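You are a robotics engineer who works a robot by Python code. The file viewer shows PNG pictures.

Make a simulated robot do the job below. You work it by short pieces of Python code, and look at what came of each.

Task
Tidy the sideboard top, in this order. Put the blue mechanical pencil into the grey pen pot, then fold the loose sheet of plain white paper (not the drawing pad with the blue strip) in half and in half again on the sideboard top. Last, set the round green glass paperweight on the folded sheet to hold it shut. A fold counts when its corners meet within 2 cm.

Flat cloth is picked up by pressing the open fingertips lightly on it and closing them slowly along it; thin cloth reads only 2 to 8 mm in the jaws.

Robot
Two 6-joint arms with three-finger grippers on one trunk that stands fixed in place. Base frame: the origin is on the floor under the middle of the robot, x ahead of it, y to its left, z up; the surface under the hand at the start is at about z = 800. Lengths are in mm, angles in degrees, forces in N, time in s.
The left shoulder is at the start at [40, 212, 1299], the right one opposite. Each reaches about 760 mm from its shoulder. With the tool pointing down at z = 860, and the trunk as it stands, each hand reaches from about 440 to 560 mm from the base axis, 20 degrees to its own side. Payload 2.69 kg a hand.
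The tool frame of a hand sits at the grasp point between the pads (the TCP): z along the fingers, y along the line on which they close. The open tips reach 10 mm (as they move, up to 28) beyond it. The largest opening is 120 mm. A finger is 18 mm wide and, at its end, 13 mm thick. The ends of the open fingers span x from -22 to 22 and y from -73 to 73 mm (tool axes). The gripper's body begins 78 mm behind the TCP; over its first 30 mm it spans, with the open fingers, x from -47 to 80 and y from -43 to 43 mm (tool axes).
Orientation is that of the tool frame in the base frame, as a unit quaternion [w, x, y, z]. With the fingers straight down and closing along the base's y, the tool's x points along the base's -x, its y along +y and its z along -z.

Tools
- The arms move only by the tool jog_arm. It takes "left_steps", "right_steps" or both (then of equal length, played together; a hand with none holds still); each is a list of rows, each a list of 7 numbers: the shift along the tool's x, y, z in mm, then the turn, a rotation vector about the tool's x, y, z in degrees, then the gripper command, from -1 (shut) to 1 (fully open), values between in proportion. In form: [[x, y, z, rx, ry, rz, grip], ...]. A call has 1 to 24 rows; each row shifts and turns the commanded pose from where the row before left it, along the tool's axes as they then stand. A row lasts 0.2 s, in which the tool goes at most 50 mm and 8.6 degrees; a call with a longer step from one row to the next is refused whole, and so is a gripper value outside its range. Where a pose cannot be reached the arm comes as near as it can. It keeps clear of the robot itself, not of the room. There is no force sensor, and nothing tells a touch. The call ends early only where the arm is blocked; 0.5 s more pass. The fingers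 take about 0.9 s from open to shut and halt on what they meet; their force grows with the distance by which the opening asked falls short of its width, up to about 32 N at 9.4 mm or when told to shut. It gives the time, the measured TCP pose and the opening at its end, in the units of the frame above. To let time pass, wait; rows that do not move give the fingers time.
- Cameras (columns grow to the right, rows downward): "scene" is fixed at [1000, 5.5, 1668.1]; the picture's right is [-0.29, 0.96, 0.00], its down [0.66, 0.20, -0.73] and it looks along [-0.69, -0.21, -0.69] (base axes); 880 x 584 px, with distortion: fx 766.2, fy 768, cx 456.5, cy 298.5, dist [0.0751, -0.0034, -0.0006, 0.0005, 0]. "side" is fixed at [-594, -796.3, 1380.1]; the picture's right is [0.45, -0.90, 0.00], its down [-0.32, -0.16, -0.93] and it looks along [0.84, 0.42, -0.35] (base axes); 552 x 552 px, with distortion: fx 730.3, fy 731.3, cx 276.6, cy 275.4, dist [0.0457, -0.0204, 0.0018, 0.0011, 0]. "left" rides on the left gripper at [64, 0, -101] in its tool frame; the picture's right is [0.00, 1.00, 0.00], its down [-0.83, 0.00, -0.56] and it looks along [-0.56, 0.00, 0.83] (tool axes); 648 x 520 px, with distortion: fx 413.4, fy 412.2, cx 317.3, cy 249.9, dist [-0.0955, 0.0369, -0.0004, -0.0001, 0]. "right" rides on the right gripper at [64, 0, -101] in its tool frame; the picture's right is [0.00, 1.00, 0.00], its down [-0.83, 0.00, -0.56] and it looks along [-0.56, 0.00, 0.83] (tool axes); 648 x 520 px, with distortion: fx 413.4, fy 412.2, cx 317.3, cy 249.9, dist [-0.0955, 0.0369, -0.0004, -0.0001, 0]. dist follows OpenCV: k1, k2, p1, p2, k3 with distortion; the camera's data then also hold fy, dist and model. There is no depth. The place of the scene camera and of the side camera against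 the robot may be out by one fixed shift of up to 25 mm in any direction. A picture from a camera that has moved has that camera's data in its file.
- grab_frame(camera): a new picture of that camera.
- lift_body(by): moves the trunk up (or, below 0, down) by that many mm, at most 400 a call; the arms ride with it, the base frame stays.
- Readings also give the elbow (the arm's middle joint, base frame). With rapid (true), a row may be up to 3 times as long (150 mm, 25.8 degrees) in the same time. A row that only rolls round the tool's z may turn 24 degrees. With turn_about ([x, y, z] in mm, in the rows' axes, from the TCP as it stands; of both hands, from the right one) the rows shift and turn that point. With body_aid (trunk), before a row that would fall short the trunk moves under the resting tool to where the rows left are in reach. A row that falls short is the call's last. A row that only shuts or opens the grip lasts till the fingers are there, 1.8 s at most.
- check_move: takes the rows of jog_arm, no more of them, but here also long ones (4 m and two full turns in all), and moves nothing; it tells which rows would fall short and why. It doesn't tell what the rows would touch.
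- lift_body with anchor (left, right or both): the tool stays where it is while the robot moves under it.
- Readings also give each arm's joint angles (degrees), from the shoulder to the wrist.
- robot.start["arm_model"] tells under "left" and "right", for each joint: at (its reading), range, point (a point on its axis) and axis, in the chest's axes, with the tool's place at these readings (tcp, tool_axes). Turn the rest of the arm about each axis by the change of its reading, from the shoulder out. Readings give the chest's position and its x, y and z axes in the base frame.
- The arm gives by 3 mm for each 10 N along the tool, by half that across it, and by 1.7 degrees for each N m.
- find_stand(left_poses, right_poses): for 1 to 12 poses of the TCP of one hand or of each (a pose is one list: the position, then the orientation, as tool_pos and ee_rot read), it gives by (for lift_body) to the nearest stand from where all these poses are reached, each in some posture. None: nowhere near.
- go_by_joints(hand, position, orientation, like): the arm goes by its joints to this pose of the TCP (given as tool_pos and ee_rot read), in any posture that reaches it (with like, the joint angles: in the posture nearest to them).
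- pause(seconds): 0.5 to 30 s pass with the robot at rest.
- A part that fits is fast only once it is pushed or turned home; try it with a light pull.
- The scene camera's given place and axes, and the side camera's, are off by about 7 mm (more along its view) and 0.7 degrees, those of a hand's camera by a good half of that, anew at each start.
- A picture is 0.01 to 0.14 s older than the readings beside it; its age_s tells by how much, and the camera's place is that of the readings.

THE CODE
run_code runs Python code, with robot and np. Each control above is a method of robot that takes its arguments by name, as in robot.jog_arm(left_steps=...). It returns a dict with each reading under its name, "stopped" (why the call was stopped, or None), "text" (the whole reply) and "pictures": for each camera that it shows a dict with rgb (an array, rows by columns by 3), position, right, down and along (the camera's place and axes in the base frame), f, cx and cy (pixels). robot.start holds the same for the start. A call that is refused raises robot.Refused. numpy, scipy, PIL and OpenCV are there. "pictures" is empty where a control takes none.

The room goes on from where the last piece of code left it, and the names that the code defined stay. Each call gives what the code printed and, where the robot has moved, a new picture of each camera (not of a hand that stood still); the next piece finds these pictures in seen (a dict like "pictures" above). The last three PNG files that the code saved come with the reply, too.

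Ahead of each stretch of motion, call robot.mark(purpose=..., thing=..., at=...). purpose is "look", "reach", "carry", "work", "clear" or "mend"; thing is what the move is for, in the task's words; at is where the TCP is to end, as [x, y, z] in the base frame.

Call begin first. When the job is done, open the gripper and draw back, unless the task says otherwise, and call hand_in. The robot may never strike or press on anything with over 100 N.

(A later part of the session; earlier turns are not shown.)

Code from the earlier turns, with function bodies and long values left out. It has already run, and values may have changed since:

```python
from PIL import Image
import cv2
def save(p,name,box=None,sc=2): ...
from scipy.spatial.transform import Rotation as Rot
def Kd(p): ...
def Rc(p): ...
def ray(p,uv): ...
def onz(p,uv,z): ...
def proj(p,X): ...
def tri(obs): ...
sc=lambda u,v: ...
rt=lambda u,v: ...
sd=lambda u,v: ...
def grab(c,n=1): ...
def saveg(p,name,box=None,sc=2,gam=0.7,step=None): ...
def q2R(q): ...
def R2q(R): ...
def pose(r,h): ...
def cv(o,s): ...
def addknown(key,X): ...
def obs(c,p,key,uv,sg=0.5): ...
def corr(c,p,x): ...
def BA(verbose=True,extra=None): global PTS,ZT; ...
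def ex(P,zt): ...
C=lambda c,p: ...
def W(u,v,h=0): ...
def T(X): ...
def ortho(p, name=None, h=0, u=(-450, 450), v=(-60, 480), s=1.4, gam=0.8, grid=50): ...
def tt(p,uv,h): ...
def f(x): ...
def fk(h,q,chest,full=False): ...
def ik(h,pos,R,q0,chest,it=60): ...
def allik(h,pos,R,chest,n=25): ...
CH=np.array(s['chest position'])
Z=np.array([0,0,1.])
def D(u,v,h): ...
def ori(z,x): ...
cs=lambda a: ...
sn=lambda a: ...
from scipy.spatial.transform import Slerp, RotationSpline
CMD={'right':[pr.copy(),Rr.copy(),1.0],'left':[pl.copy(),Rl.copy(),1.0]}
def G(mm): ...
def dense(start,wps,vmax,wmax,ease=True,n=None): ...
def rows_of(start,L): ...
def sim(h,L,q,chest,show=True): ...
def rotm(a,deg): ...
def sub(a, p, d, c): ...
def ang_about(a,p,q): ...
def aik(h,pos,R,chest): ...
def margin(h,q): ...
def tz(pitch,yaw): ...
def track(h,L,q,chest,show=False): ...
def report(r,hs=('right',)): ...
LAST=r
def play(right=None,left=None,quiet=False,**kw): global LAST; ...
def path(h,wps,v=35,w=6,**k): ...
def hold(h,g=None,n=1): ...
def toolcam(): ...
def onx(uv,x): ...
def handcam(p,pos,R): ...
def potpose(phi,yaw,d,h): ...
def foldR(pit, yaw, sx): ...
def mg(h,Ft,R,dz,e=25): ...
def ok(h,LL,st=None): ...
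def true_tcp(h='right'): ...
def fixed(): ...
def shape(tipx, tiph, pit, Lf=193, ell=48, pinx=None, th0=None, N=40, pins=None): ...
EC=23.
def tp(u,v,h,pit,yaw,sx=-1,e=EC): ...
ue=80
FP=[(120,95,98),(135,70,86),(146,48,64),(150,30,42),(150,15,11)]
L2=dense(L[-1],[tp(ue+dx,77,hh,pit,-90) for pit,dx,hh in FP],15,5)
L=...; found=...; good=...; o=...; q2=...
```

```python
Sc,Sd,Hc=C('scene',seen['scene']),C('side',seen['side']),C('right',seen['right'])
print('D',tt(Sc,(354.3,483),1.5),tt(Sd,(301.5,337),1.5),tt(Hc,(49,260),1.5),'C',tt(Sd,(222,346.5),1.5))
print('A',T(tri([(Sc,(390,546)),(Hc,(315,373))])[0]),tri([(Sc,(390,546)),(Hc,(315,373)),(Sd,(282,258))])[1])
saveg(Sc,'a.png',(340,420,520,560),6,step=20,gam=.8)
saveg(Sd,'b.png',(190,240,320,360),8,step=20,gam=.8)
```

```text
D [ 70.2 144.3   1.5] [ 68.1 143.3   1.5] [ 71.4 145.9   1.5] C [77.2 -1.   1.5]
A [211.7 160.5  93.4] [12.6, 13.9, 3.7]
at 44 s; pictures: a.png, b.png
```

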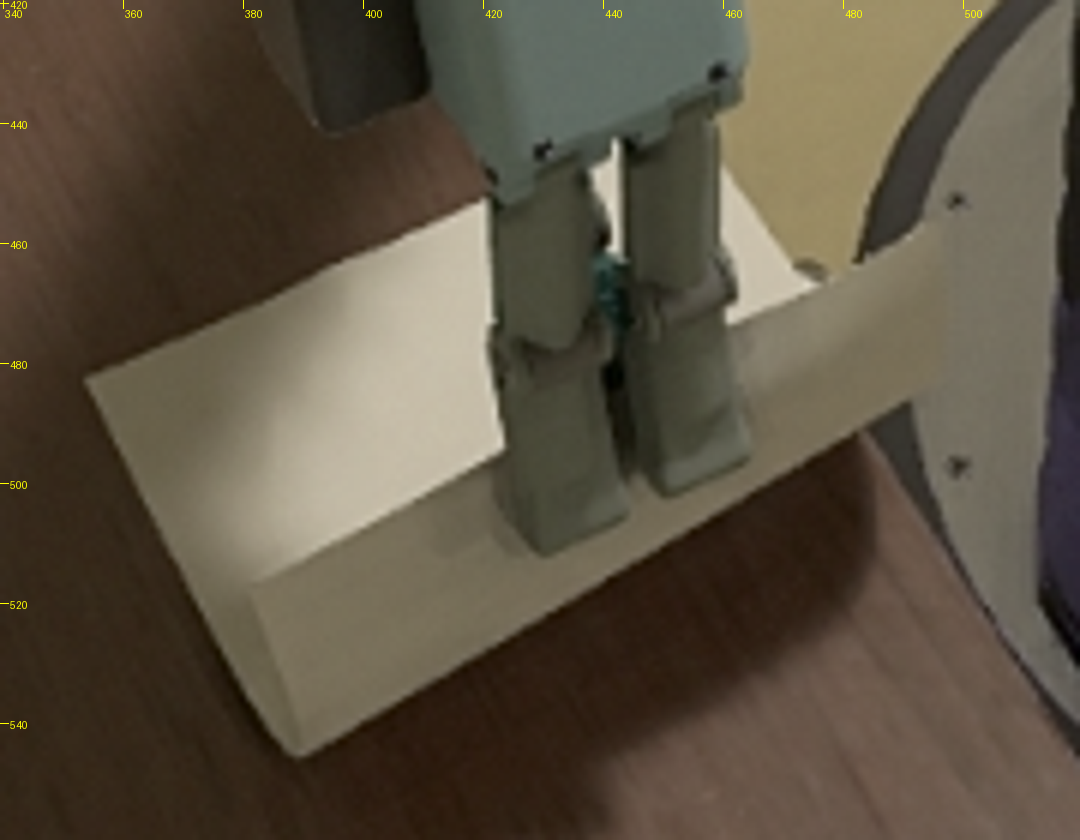

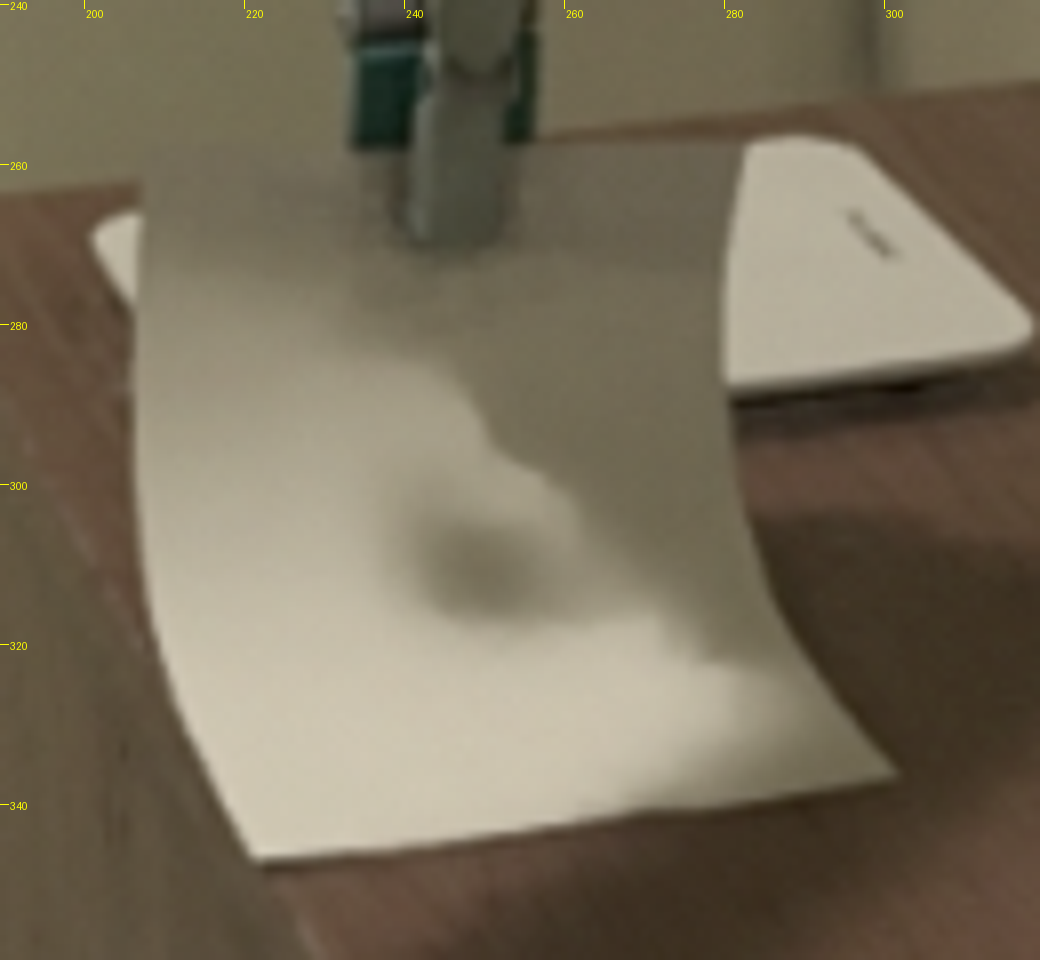

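```python
fa=cv((340,420),6);fb=cv((190,240),8)
XA,e=tri([(Sc,fa(250,586)),(Hc,(315,373)),(Sd,fb(745,143))]);print(T(XA),e)
XB,e=tri([(Sc,fa(938,220)),(Sd,fb(143,150))]);print(T(XB),e,np.linalg.norm(XA-XB))
p_,R_=CMD['right'][:2];AT,BT=R_.T@(XA-p_),R_.T@(XB-p_);print('tool frame',AT,BT)
# compare model shapes with the far long edge
im=Image.fromarray(Sd['rgb']).crop((190,240,320,360)).resize((1040,960),Image.BICUBIC)
from PIL import ImageDraw
d=ImageDraw.Draw(im)
for ell,col in ((30,'red'),(45,'lime'),(70,'cyan')):
    x,y,fx,n,th,k=shape(-127,100,105,ell=ell,pinx=0);print(ell,fx/n)
    for v0 in (-1.5,144.5):
        uv=proj(Sd,[W(77-7*(v0>0)-a,v0-a*.048,b) for a,b in zip(x,y)])
        for a,b in uv: X,Y=(a-190+.5)*8,(b-240+.5)*8;d.ellipse([X-2,Y-2,X+2,Y+2],fill=col)
im.save('a.png')
for ell in (40,60):
  th=None
  for pit,dx,hh in ((105,127,100),(120,108,104),(135,86,100),(147,62,84),(152,40,60),(152,24,34),(150,15,12)):
    x,y,fx,n,th,k=shape(-dx,hh,pit,ell=ell,th0=th,pinx=0);print(ell,pit,dx,hh,'mu',round(fx/n,2),'minR',round(1/np.abs(k).max()),'back',round(x.min()),'top',round(y.max()))
```

```text
[197.7 152.2 108.5] [0.7, 0.9, 1.1]
[196.2   5.8 123.3] [0.3, 0.3] 147.21907425071288
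tool frame [-75.2  -0.   14.2] [71.2  2.4 -0.5]
30 -0.2961995164175565
45 -0.24444420222023844
70 -0.04690140330000917
40 105 127 100 mu -0.27 minR 46 back -129 top 100
40 120 108 104 mu -0.01 minR 44 back -116 top 104
40 135 86 100 mu 0.17 minR 39 back -108 top 100
40 147 62 84 mu 0.21 minR 27 back -105 top 84
40 152 40 60 mu 0.14 minR 19 back -103 top 60
40 152 24 34 mu 0.03 minR 15 back -99 top 36
40 150 15 12 mu -0.08 minR 13 back -93 top 31
60 105 127 100 mu -0.13 minR 66 back -129 top 100
60 120 108 104 mu 0.09 minR 61 back -118 top 104
60 135 86 100 mu 0.24 minR 45 back -109 top 100
60 147 62 84 mu 0.24 minR 30 back -105 top 84
60 152 40 60 mu 0.11 minR 21 back -103 top 60
60 152 24 34 mu -0.06 minR 16 back -98 top 39
60 150 15 12 mu -0.21 minR 14 back -92 top 34
at 44 s; pictures: a.png
```

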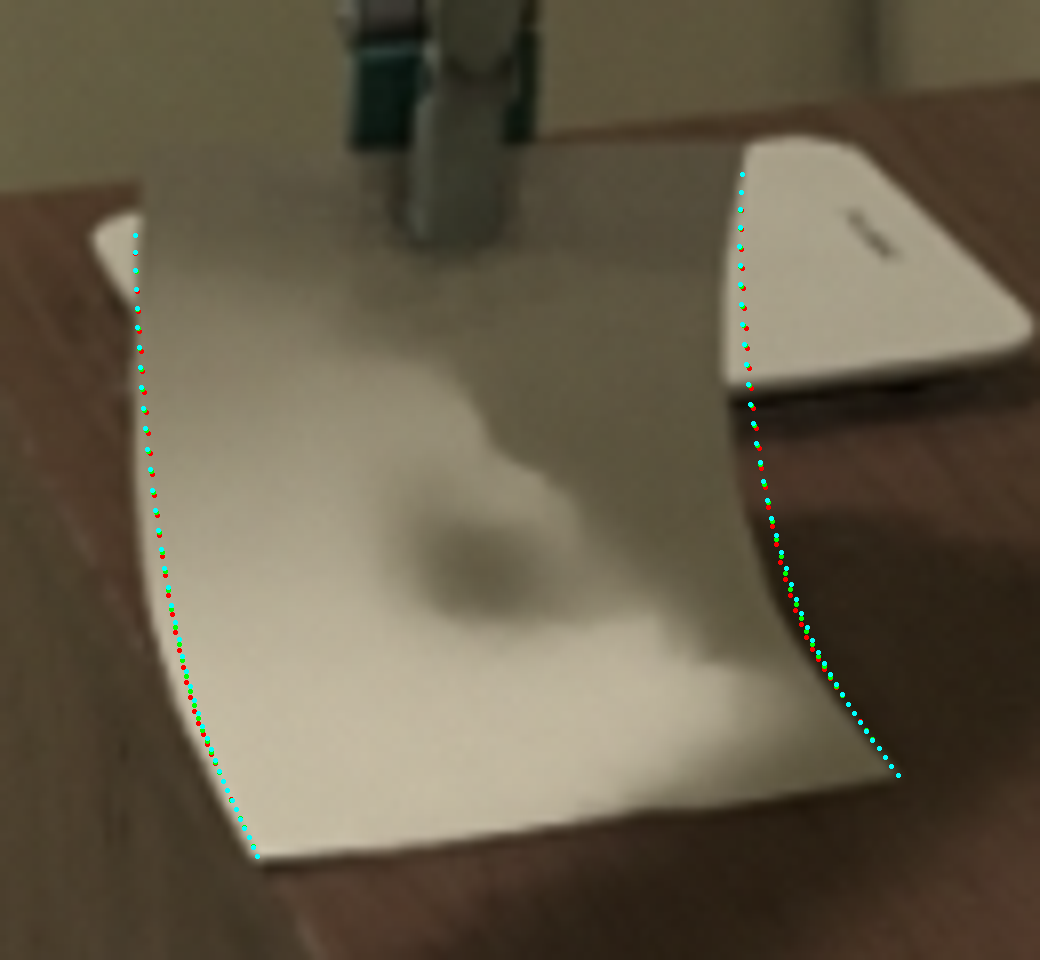

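```python
def gripframe(AT,BT):
    x=(BT-AT)*np.array([1,0,1]);x/=np.linalg.norm(x);y=np.array([0,1.,0]);return np.array([x,y,np.cross(x,y)]).T,(AT+BT)/2*np.array([1,0,1])
Rg,Mg=gripframe(AT,BT);print(Rg*1000,Mg)
E0=np.array([73.6,71.5]);fy=-92.7
def fpose(pit,dx,hh,dep=16):
    Rpap=foldR(pit,fy,-1);R=Rpap@Rg.T
    tip=W(E0[0],E0[1],hh)-tz(0,fy)*dx
    return (tip-Rpap[:,2]*dep-R@Mg,R)
L=path('right',[fpose(*a) for a in ((120,108,104),(135,86,100),(147,62,84),(151,40,60),(151,24,34))],v=16,w=4.5)
q2,o=track('right',L,LAST['right_joint angles'],CH);good=ok('right',L);print(len(L),o[:,7].min(),o[:,8].max(),good)
if good[0]:
    robot.mark(purpose='work',thing='sheet of white paper',at=L[-1][0].tolist())
    r=play(L)
```

```text
[[ 995.     0.   100.2]
 [   0.  1000.    -0. ]
 [-100.2    0.   995. ]] [-2.   0.   6.9]
16 21.939415405174415 8.312431252083911 (True, 'every row is in reach')
right t 49.7 uvh [77.7 69.6 44.3] err(uvh) [-0.2  0.6 -0.7] rot err [ 0.3 -0.2  0.2] gap 0.9 q [0.5, 21.9, 0.0, 75.4, 83.7, -41.5, 10.3] stopped None
at 50 s; pictures: scene, right, side
```

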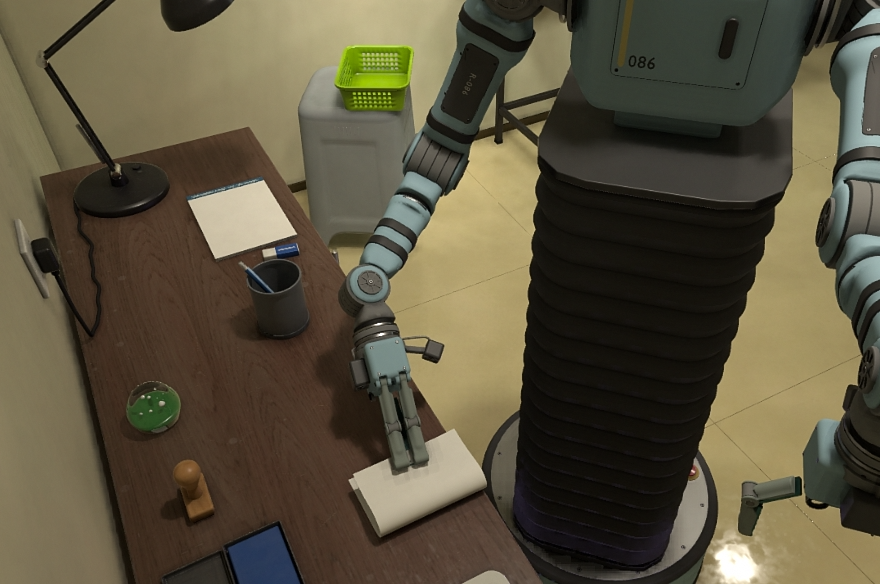

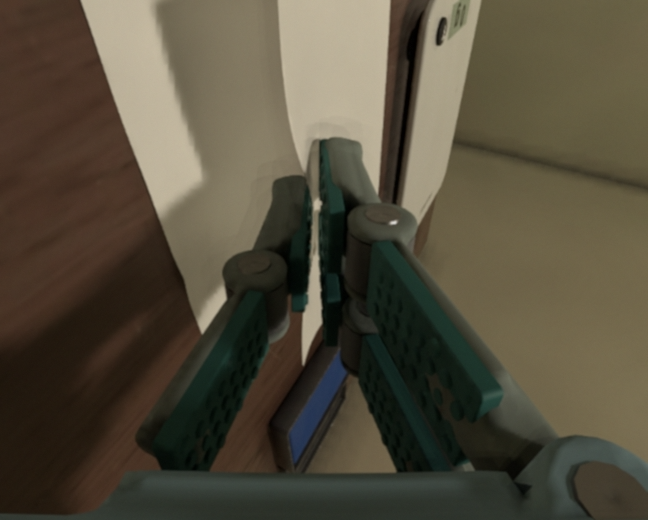

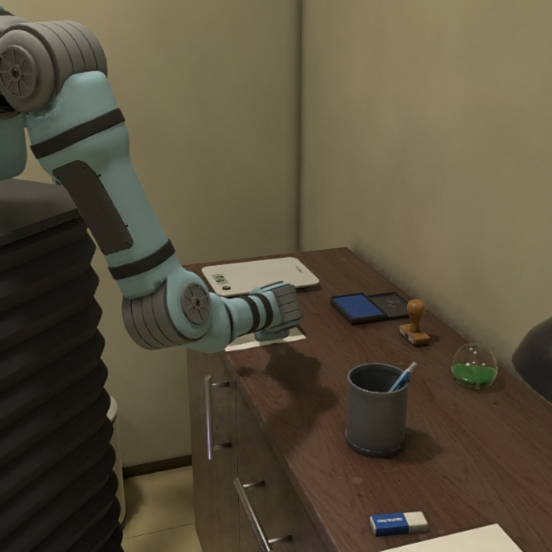

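```python
Sc,Sd,Hc=C('scene',seen['scene']),C('side',seen['side']),C('right',seen['right'])
saveg(Sc,'a.png',(335,415,500,550),7,step=20,gam=.9)
saveg(Sd,'b.png',(205,300,325,365),9,step=20,gam=.9)
ortho(Hc,'c.png',h=1.5,u=(20,200),v=(-20,180),s=4,grid=20)
```

```text
at 50 s; pictures: a.png, b.png, c.png
```

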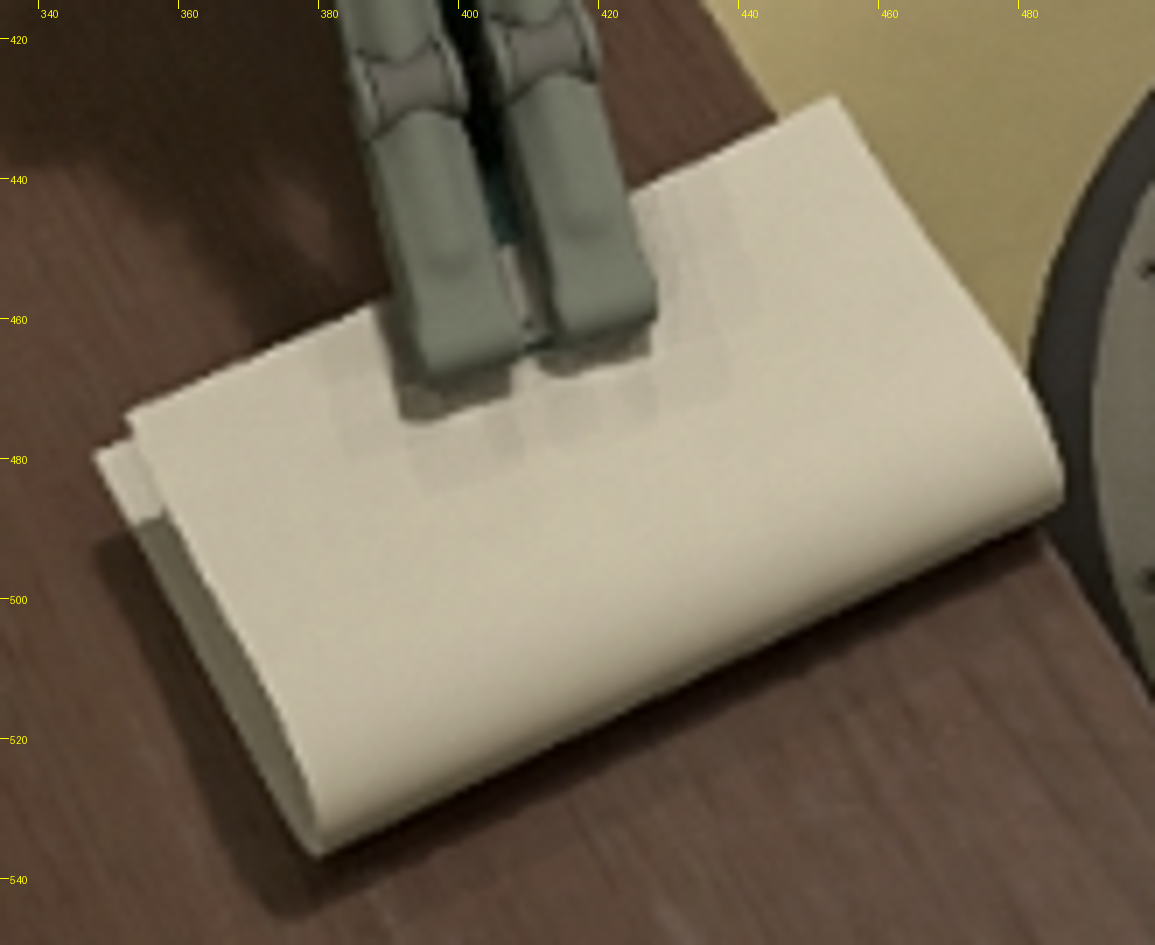

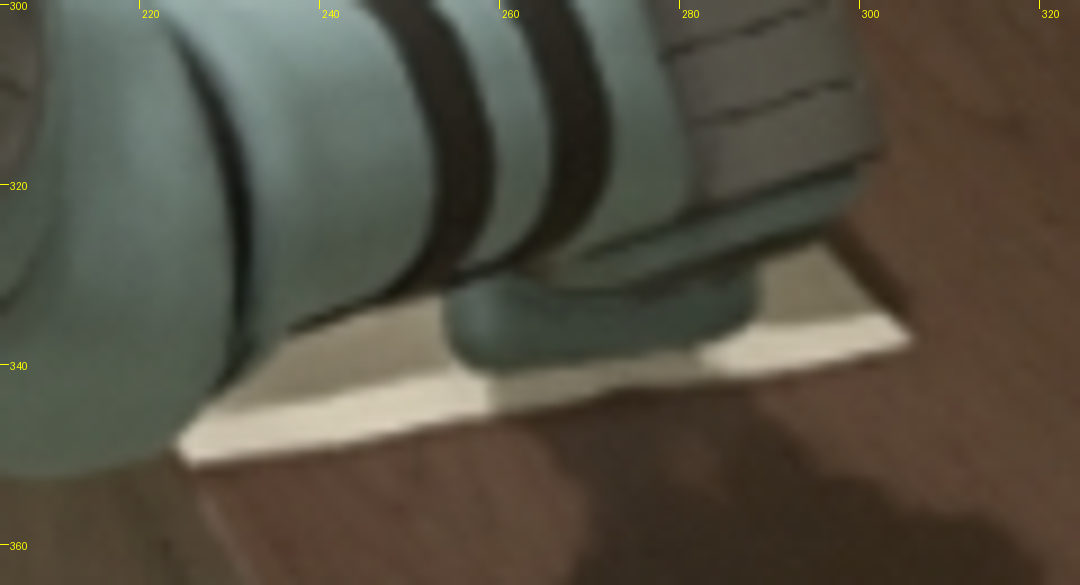

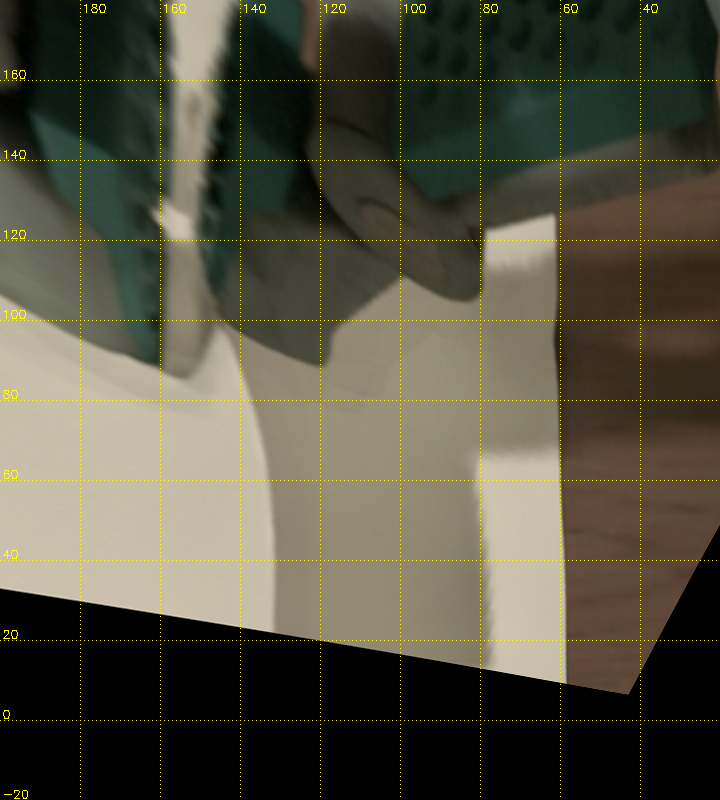

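```python
fa=cv((335,415),7);fb=cv((205,300),9)
Dn=(tt(Sc,fa(92,455),1.5)+tt(Sd,fb(914,339),1.5))/2;Cn=tt(Sd,fb(190,467),1.5);print(tt(Sc,fa(92,455),1.5),tt(Sd,fb(914,339),1.5),Cn)
XA,e=tri([(Sc,fa(124,416)),(Hc,(304,366))]);print('A',T(XA),e)
o_,v_=ray(Sc,fa(835,94));ts=np.arange(700,1300,.2);Xs=o_+ts[:,None]*v_
XB=Xs[np.abs(Xs[:,2]-XA[2]).argmin()];print('B same height',T(XB),np.linalg.norm(XA-XB))
p_,R_=CMD['right'][:2];print(R_.T@(XA-p_),R_.T@(XB-p_))
# left hand: two fingers underneath, closed; contact = their outer tip edge
cpt=np.array([0,13.,21.])
def lpose(u,v,h,pit,yaw):
    R=foldR(pit,yaw,-1);return (W(u,v,h)-R@cpt,R)
for dz in (-100,-130,-160,-200):
    print('trunk',dz)
    for (u,v) in ((140,40),(140,60),(155,30),(155,50),(155,70),(155,85)):
        best=(0,)
        for pit in range(45,17,-3):
            c=[(margin('left',q),yw_,np.round(q).tolist()) for yw_ in range(-60,1,5) for q in aik('left',*lpose(u,v,5,pit,yw_),CH+Z*dz)]
            if c and max(c)[0]>1.5: best=(pit,max(c));break
        print('  ',u,v,best)
```

```text
[ 61.1 149.9   1.5] [ 64.6 150.8   1.5] [56.9  0.4  1.5]
A [ 79.8 147.6  36.7] [0.4, 0.4]
B same height [77.3 -0.  36.7] 147.63875894844895
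[-77.1  -4.6  16.7] [68.7 -9.1 -6.3]
trunk -100
   140 40 (30, (np.float64(1.6802026556671024), -40, [42.0, -21.0, 0.0, 33.0, 46.0, -64.0, 0.0]))
   140 60 (24, (np.float64(2.1122942721474374), -35, [47.0, -21.0, 0.0, 17.0, 61.0, -53.0, -12.0]))
   155 30 (39, (np.float64(1.5869681372949458), -45, [49.0, -21.0, 0.0, 26.0, 38.0, -67.0, 3.0]))
   155 50 (30, (np.float64(1.7996735694788413), -35, [42.0, -21.0, 0.0, 33.0, 46.0, -60.0, 3.0]))
   155 70 (24, (np.float64(2.005331786682433), -30, [46.0, -21.0, 0.0, 18.0, 62.0, -49.0, -10.0]))
   155 85 (0,)
trunk -130
   140 40 (30, (np.float64(1.7559517940018736), -45, [46.0, -21.0, 0.0, 33.0, 46.0, -70.0, 1.0]))
   140 60 (24, (np.float64(2.2157834611418536), -40, [49.0, -21.0, 0.0, 22.0, 57.0, -61.0, -7.0]))
   155 30 (39, (np.float64(1.6158628646637965), -50, [54.0, -21.0, 0.0, 25.0, 39.0, -73.0, 2.0]))
   155 50 (30, (np.float64(2.0009829558530896), -40, [45.0, -21.0, 0.0, 34.0, 46.0, -67.0, 4.0]))
   155 70 (24, (np.float64(2.217047422031584), -35, [48.0, -21.0, 0.0, 24.0, 57.0, -57.0, -4.0]))
   155 85 (0,)
trunk -160
   140 40 (30, (np.float64(1.9237408103305995), -50, [51.0, -21.0, 0.0, 30.0, 48.0, -75.0, 1.0]))
   140 60 (27, (np.float64(1.508928333996522), -45, [53.0, -21.0, 0.0, 24.0, 52.0, -67.0, -1.0]))
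   155 30 (36, (np.float64(1.6317822053511293), -50, [50.0, -21.0, 0.0, 37.0, 40.0, -80.0, 7.0]))
   155 50 (30, (np.float64(2.29641885044353), -45, [51.0, -21.0, 0.0, 32.0, 47.0, -72.0, 4.0]))
   155 70 (27, (np.float64(1.674715635144338), -40, [52.0, -21.0, 0.0, 26.0, 51.0, -64.0, 2.0]))
   155 85 (21, (np.float64(1.7297991652169173), -35, [51.0, -21.0, 0.0, 22.0, 61.0, -57.0, -4.0]))
trunk -200
   140 40 (30, (np.float64(1.8714455631184705), -55, [58.0, -21.0, 0.0, 26.0, 49.0, -81.0, 1.0]))
   140 60 (27, (np.float64(1.576864569746931), -50, [60.0, -21.0, 0.0, 20.0, 53.0, -73.0, -1.0]))
   155 30 (36, (np.float64(1.6199963384644889), -55, [56.0, -21.0, 0.0, 35.0, 42.0, -86.0, 7.0]))
   155 50 (30, (np.float64(2.373788265737147), -50, [57.0, -21.0, 0.0, 29.0, 49.0, -78.0, 5.0]))
   155 70 (27, (np.float64(1.8502170699170222), -45, [58.0, -21.0, 0.0, 25.0, 52.0, -70.0, 4.0]))
   155 85 (21, (np.float64(1.8964675204662171), -40, [55.0, -21.0, 0.0, 24.0, 59.0, -64.0, 0.0]))
at 50 s; pictures: none, as the robot has not moved
```

```python
robot.mark(purpose='reach',thing='sheet of white paper',at=lpose(155,55,5,27,-35)[0].tolist())
r=robot.lift_body(by=-100,anchor='right');LAST=r
CH=np.array(r['chest position']);print(CH)
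CMD['left'][0]=CMD['left'][0]+Z*(CH[2]-1297.4)
report(r,('right','left'))
```

```text
[   0.1    0.2 1197.1]
right t 52.0 uvh [78.2 69.4 44.5] err(uvh) [ 0.3  0.4 -0.5] rot err [0.1 0.1 0.2] gap 0.9 q [-2.9, 31.0, 0.0, 101.1, 69.1, -45.8, 42.8] stopped None
left t 52.0 uvh [ 468.4 -181.   112. ] err(uvh) [-0.1 -1.3 -0.4] rot err [0. 0. 0.] gap 119.9 q [63.3, 0.0, 0.0, 42.6, 0.0, -105.9, -0.1] stopped None
at 52 s; pictures: scene, left, side
```

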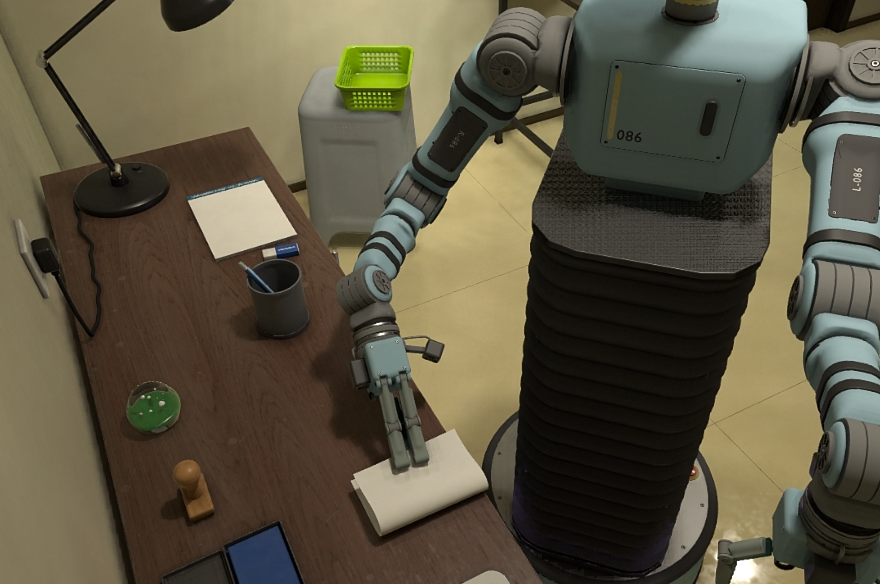

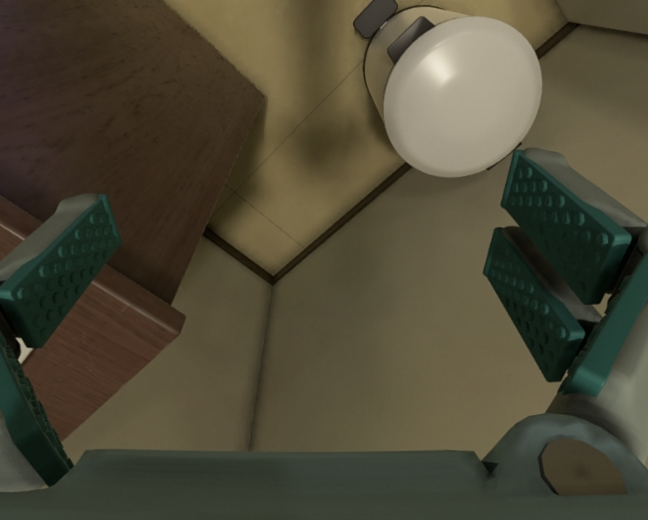

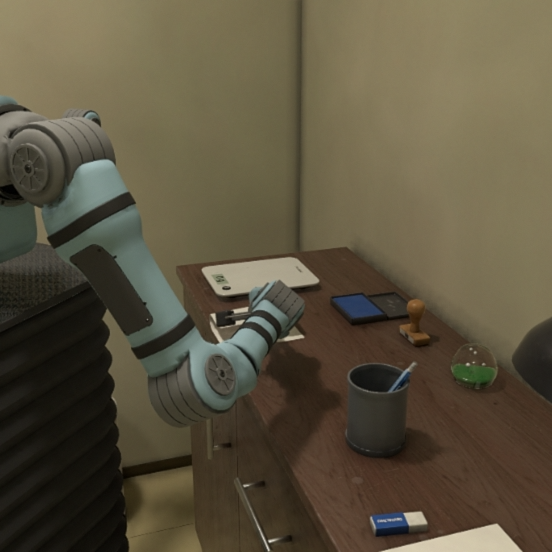

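```python
Sc,Sd=C('scene',seen['scene']),C('side',seen['side']);Hc=C('right',grab('right'))
saveg(Sc,'a.png',(335,415,500,550),7,step=20,gam=.9)
ortho(Hc,'c.png',h=1.5,u=(20,200),v=(-20,180),s=4,grid=20)
hov=lpose(152,48,52,26,-35)
Rmid=Slerp([0,1],Rot.from_matrix([CMD['left'][1],hov[1]]))(.6).as_matrix()
LL=path('left',[(W(270,-60,100),Rmid,-.4),(hov[0],hov[1],-1)],v=36,w=7)
q2,o=track('left',LL,LAST['left_joint angles'],CH,True);print(len(LL),ok('left',LL+[(*lpose(155,52,5,26,-35),-1)]))
```

```text
0 [ 453. -172.  112.] [  61.   -1.    0.   47.    2. -108.    2.] m 7 d 5 elbow [ 295. -348.  283.]
1 [ 424. -157.  112.] [  57.   -2.    0.   55.    7. -111.    6.] m 4 d 8 elbow [ 284. -349.  265.]
2 [ 395. -141.  110.] [  54.   -4.    0.   61.   12. -112.   10.] m 3 d 6 elbow [ 272. -349.  250.]
3 [ 366. -125.  109.] [  51.   -6.    0.   65.   16. -112.   13.] m 3 d 4 elbow [ 259. -349.  237.]
4 [ 339. -107.  107.] [  48.   -7.    0.   68.   20. -110.   17.] m 5 d 4 elbow [ 246. -349.  226.]
5 [312. -89. 104.] [  45.  -10.    0.   70.   23. -107.   19.] m 8 d 3 elbow [ 231. -348.  216.]
6 [285. -71. 102.] [  43.  -12.    0.   72.   26. -104.   21.] m 11 d 4 elbow [ 216. -348.  207.]
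7 [259. -52.  99.] [ 40. -14.   0.  72.  29. -99.  22.] m 9 d 5 elbow [ 201. -347.  200.]
8 [234. -32.  94.] [ 38. -16.   0.  70.  31. -93.  22.] m 7 d 6 elbow [ 186. -346.  195.]
9 [210. -11.  88.] [ 36. -19.   0.  67.  34. -86.  20.] m 4 d 7 elbow [ 172. -344.  192.]
10 [186.  11.  81.] [ 35. -21.   0.  61.  38. -79.  17.] m 2 d 8 elbow [ 162. -341.  192.]
11 [169.  28.  76.] [ 36. -22.   0.  55.  41. -72.  13.] m 1 d 6 elbow [ 158. -337.  195.]
12 [160.  37.  73.] [ 36. -22.   0.  51.  44. -69.  11.] m 1 d 4 elbow [ 157. -334.  198.]
13 (False, "left hand would fall short: row 9, 10, 11, 12, 13 (row 9: the arm would meet the robot's body; short by 4.0 mm and 1.0 degrees; no clear posture reaches the last pose from here; with body_aid the robot looks for a place from which the rows are in reach)")
at 55 s; pictures: scene, side, a.png, c.png
```

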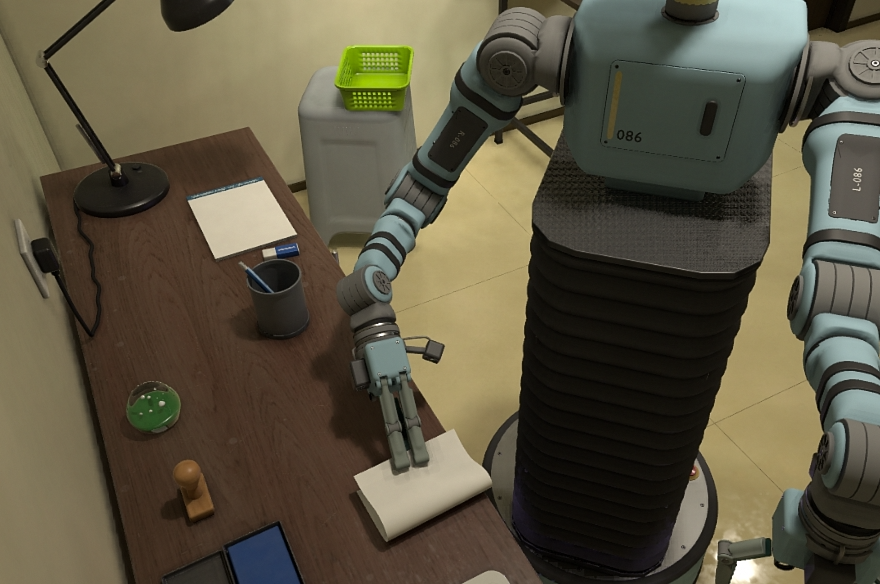

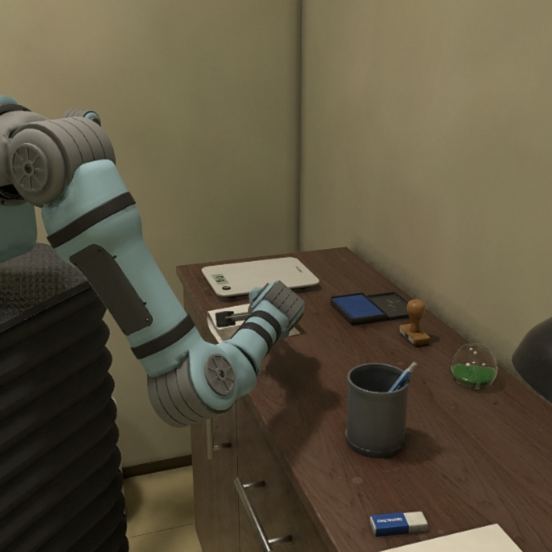

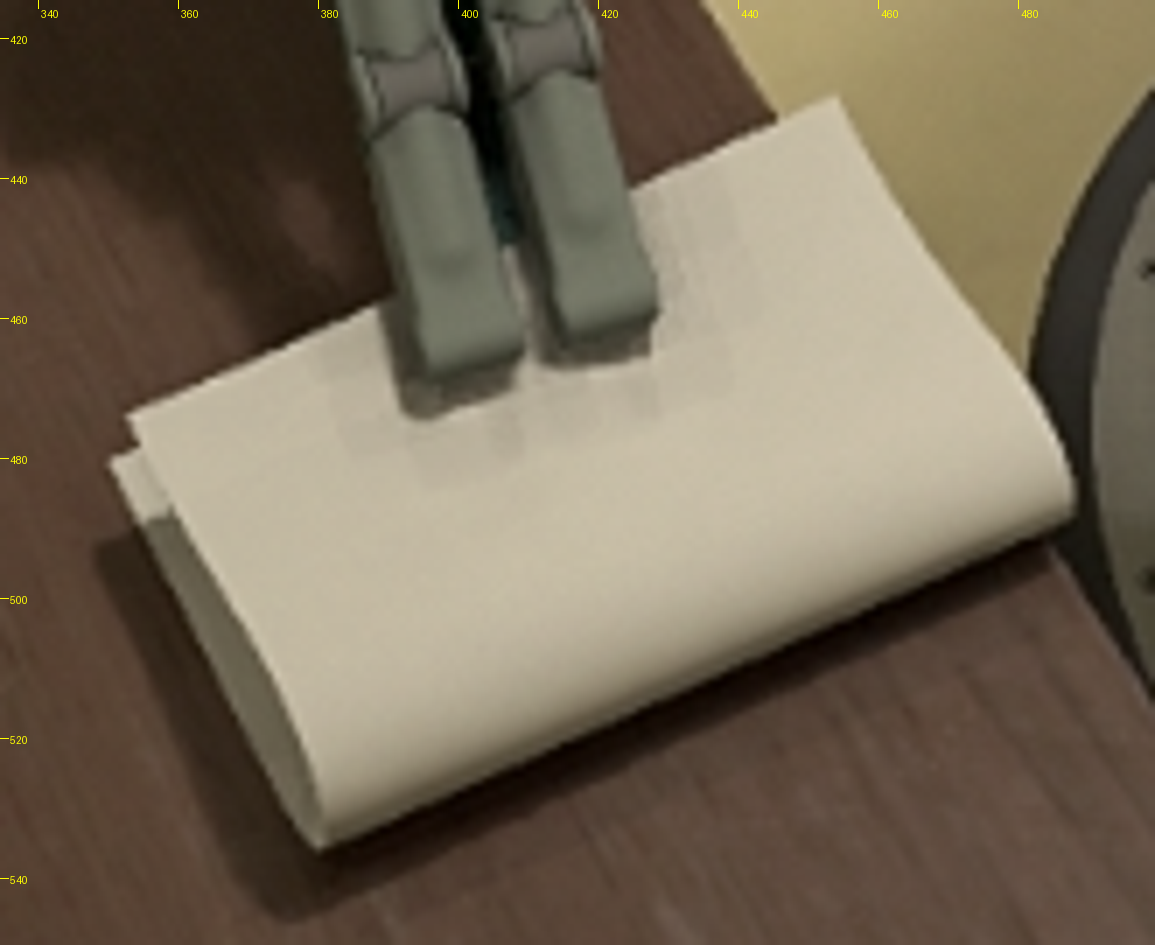

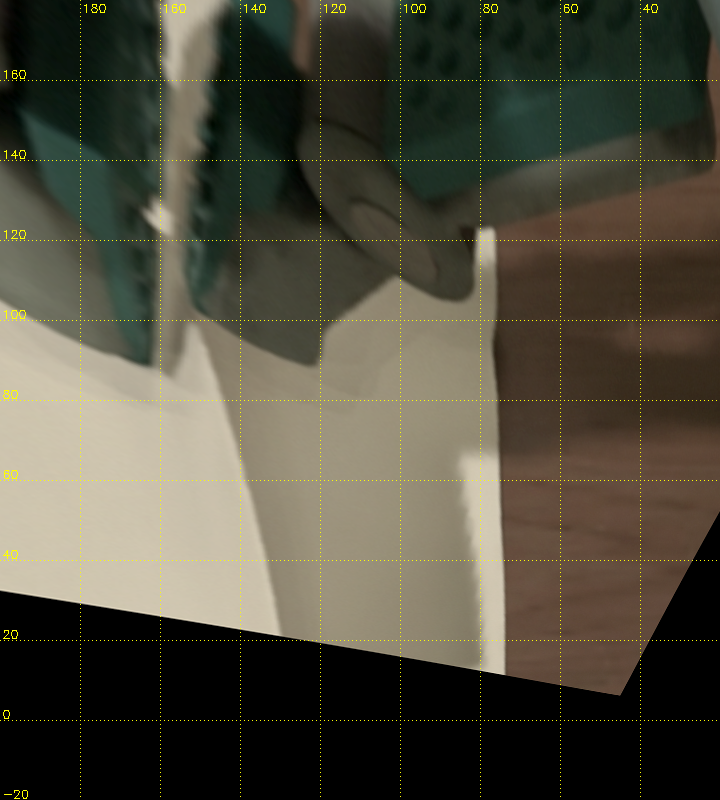

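```python
def base_edge(Hc,vs=(20,30,40,50,60,70,80,90),u=(30,120)):
    out=[]
    for v in vs:
        us=np.arange(u[0],u[1],.5);uv=proj(Hc,[W(a,v,1.5) for a in us]).astype(np.float32)
        px=cv2.remap(Hc['rgb'],uv[None,:,0],uv[None,:,1],cv2.INTER_LINEAR)[0].astype(float)
        g=px[:,1]/np.maximum(px[:,0],1);m=(g>.86)&(px[:,1]>70);i=np.argmax(m&np.roll(m,-2)&np.roll(m,-4));out.append(us[i])
    return np.array(out)
Hc=C('right',grab('right'));e=base_edge(Hc);print(e)
ue=np.polyval(np.polyfit([20,30,40,50,60,70,80,90],e,1),74);print(ue)
assert 60<ue<95 and np.ptp(e)<10
p_,R_=CMD['right'][:2];tipc=T(p_+23*R_[:,2]);print(tipc)
goal=p_+D(ue+19.5-tipc[0],1.0,13.3-tipc[2])
robot.mark(purpose='work',thing='sheet of white paper',at=goal.tolist())
r=play([(p_+(goal-p_)*a,R_,-1) for a in (.35,.7,.92,1)])
```

```text
[83.  83.  83.5 84.  84.5 85.  85.5 87. ]
85.46666666666674
[97.8 72.3 33.9]
right t 59.3 uvh [85.  70.8 26.3] err(uvh) [-0.   0.8  1.9] rot err [0.3 0.  0.2] gap 1.2 q [-1.4, 27.7, 0.0, 95.9, 70.0, -45.6, 37.2] stopped None
at 59 s; pictures: scene, right, side
```

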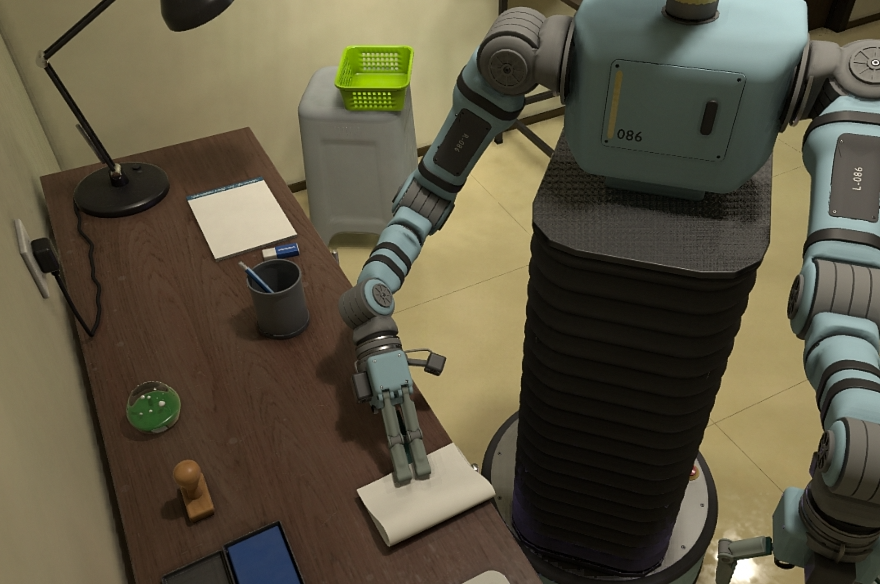

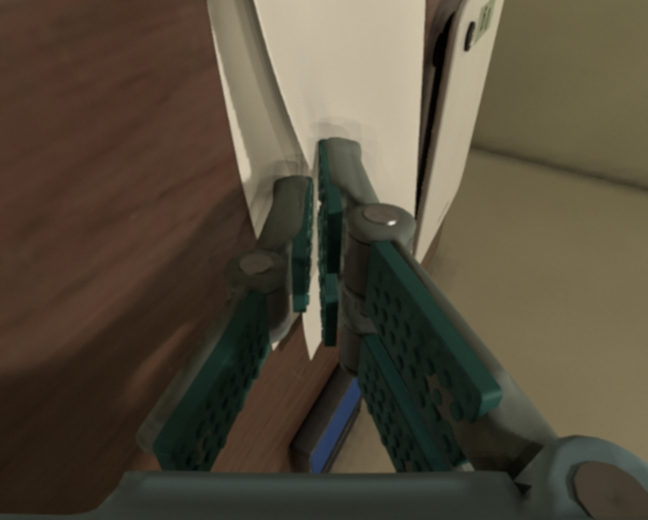

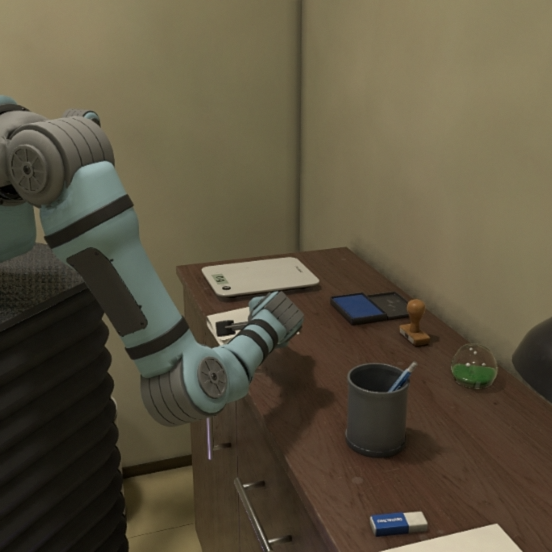

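```python
print(base_edge(C('right',seen['right']),vs=(20,30,40,50,60,70)))
Hc=C('right',grab('right'));print(base_edge(Hc,vs=(20,30,40,50,60,70)))
ortho(Hc,'c.png',h=1.5,u=(40,220),v=(-20,180),s=4,grid=20)
Sc=C('scene',grab('scene'));saveg(Sc,'a.png',(345,425,510,560),7,step=20,gam=.9)
for (u,v) in ((180,70),(180,55),(180,40),(170,55)):
    res=[]
    for pit in (24,28,32,36):
        for yw_ in (-25,-32,-39,-46,-53):
            hov=lpose(u-3,v,48,pit,yw_);end=lpose(u,v,4,pit,yw_)
            if not aik('left',*hov,CH) or not aik('left',*end,CH): continue
            if ok('left',[(W(290,-50,100),Slerp([0,1],Rot.from_matrix([CMD['left'][1],hov[1]]))(.7).as_matrix(),0),(*hov,-1),(*end,-1)])[0]: res.append((pit,yw_))
    print(u,v,res)
print(base_edge(C('right',grab('right')),vs=(20,30,40,50,60,70)))
```

```text
[83.  83.5 83.5 84.5 85.  86. ]
[88.  88.  88.5 89.5 89.  88. ]
180 70 []
180 55 []
180 40 []
170 55 []
[88.5 89.  89.5 90.5 90.5 91.5]
at 63 s; pictures: scene, side, c.png, a.png
```

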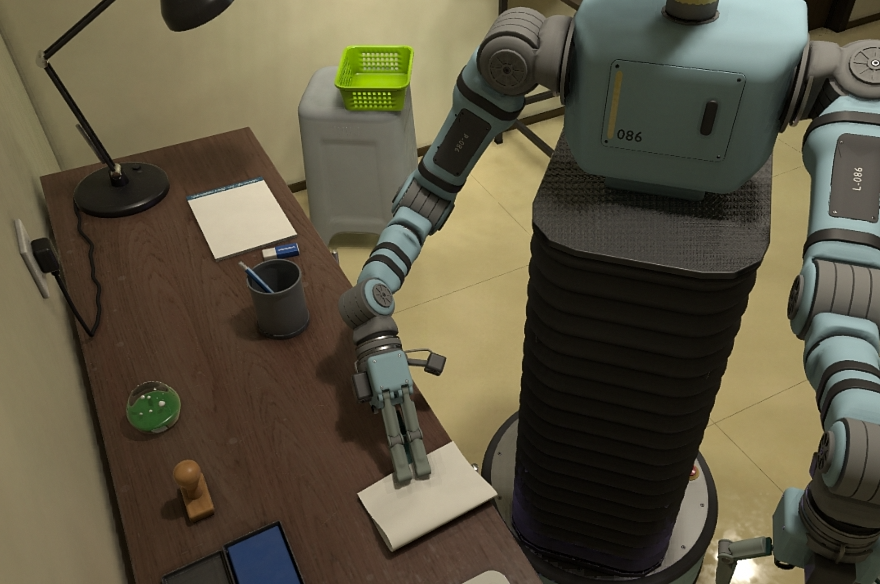

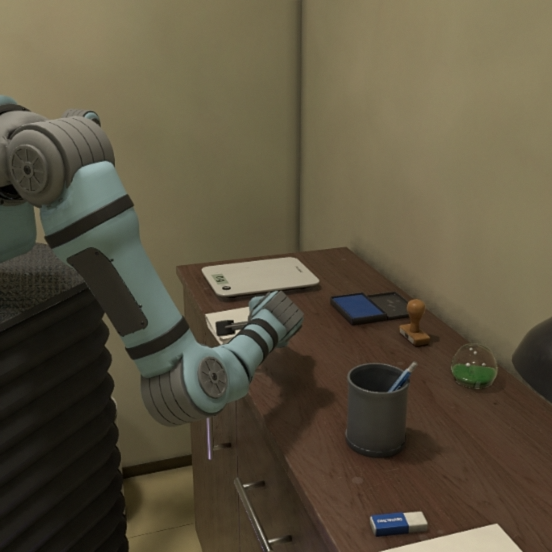

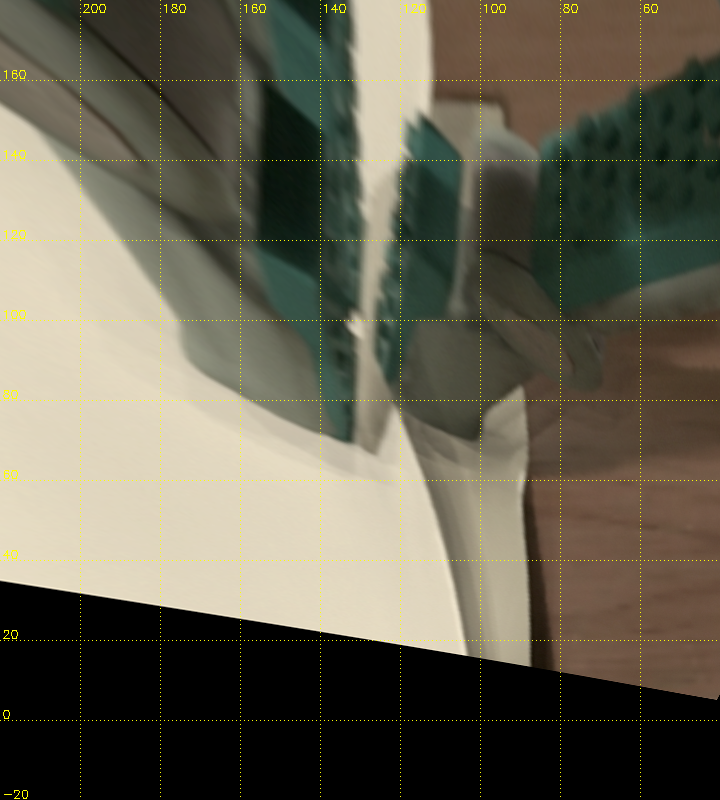

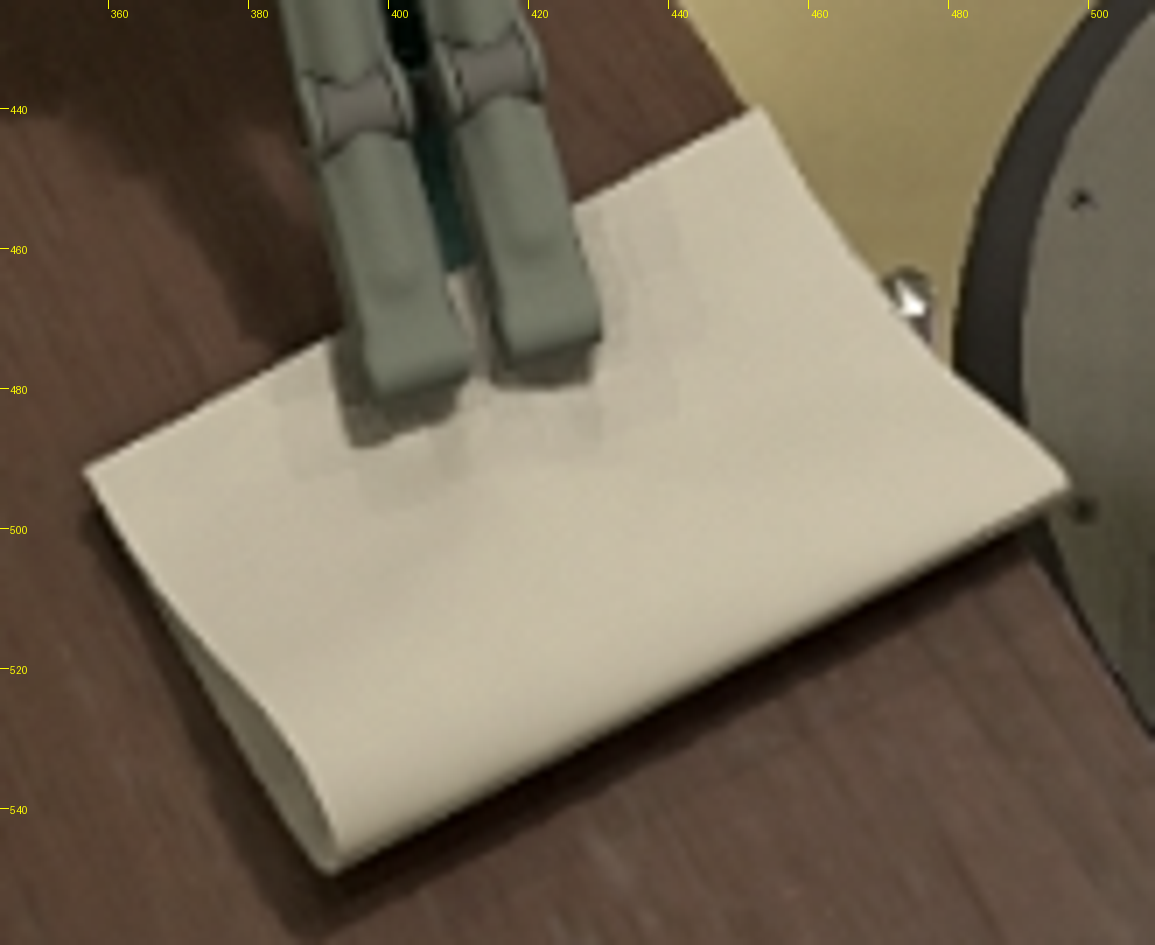

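```python
import time;t0=time.time()
def lst(P): return list(map(float,P[0]))+R2q(P[1])
rp=lst(CMD['right'])
for (u,v,pit,yw_) in ((183,60,30,-40),(183,60,24,-45),(183,45,36,-45),(183,45,28,-50),(183,30,36,-50),(183,75,24,-35)):
    end=lpose(u,v,4,pit,yw_);hov=lpose(u,v,45,pit,yw_)
    print((u,v,pit,yw_),[np.round(q).tolist() for q in aik('left',*end,CH)],robot.find_stand(left_poses=[lst(hov),lst(end)],right_poses=[rp])['text'][:120])
    print('     ',ok('left',[(*end,-1)])[1][:260])
print(time.time()-t0)
Hc=C('right',grab('right'));print(base_edge(Hc,vs=(20,30,40,50,60,70)))
```

```text
(183, 60, 30, -40) [] by: None
      left hand would fall short: row 1 (row 1: the arm is stretched; short by 66.0 mm and 11.0 degrees; no clear posture reaches the last pose from here; with body_aid the robot looks for a place from which the rows are in reach)
(183, 60, 24, -45) [] by: -300.0
      left hand would fall short: row 1 (row 1: joint 3 at its end (1 is at the shoulder); short by 116.0 mm and 21.0 degrees; the last pose is in reach with the trunk moved by -150.0 mm; with body_aid the robot looks for a place from which the rows are in reach)
(183, 45, 36, -45) [] by: None
      left hand would fall short: row 1 (row 1: the arm is stretched; short by 66.0 mm and 10.0 degrees; the last pose is in reach with the trunk moved by -50.0 mm; with body_aid the robot looks for a place from which the rows are in reach)
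(183, 45, 28, -50) [] by: None
      left hand would fall short: row 1 (row 1: the arm is stretched; short by 120.0 mm and 21.0 degrees; the last pose is in reach with the trunk moved by -150.0 mm; with body_aid the robot looks for a place from which the rows are in reach)
(183, 30, 36, -50) [] by: -200.0
      left hand would fall short: row 1 (row 1: the arm is stretched; short by 71.0 mm and 11.0 degrees; the last pose is in reach with the trunk moved by -100.0 mm; with body_aid the robot looks for a place from which the rows are in reach)
(183, 75, 24, -35) [] by: None
      left hand would fall short: row 1 (row 1: the arm is stretched; short by 68.0 mm and 11.0 degrees; no clear posture reaches the last pose from here; with body_aid the robot looks for a place from which the rows are in reach)
14.485275268554688
[104.5 105.5 106.  106.5 106.5 117. ]
at 66 s; pictures: scene, side
```

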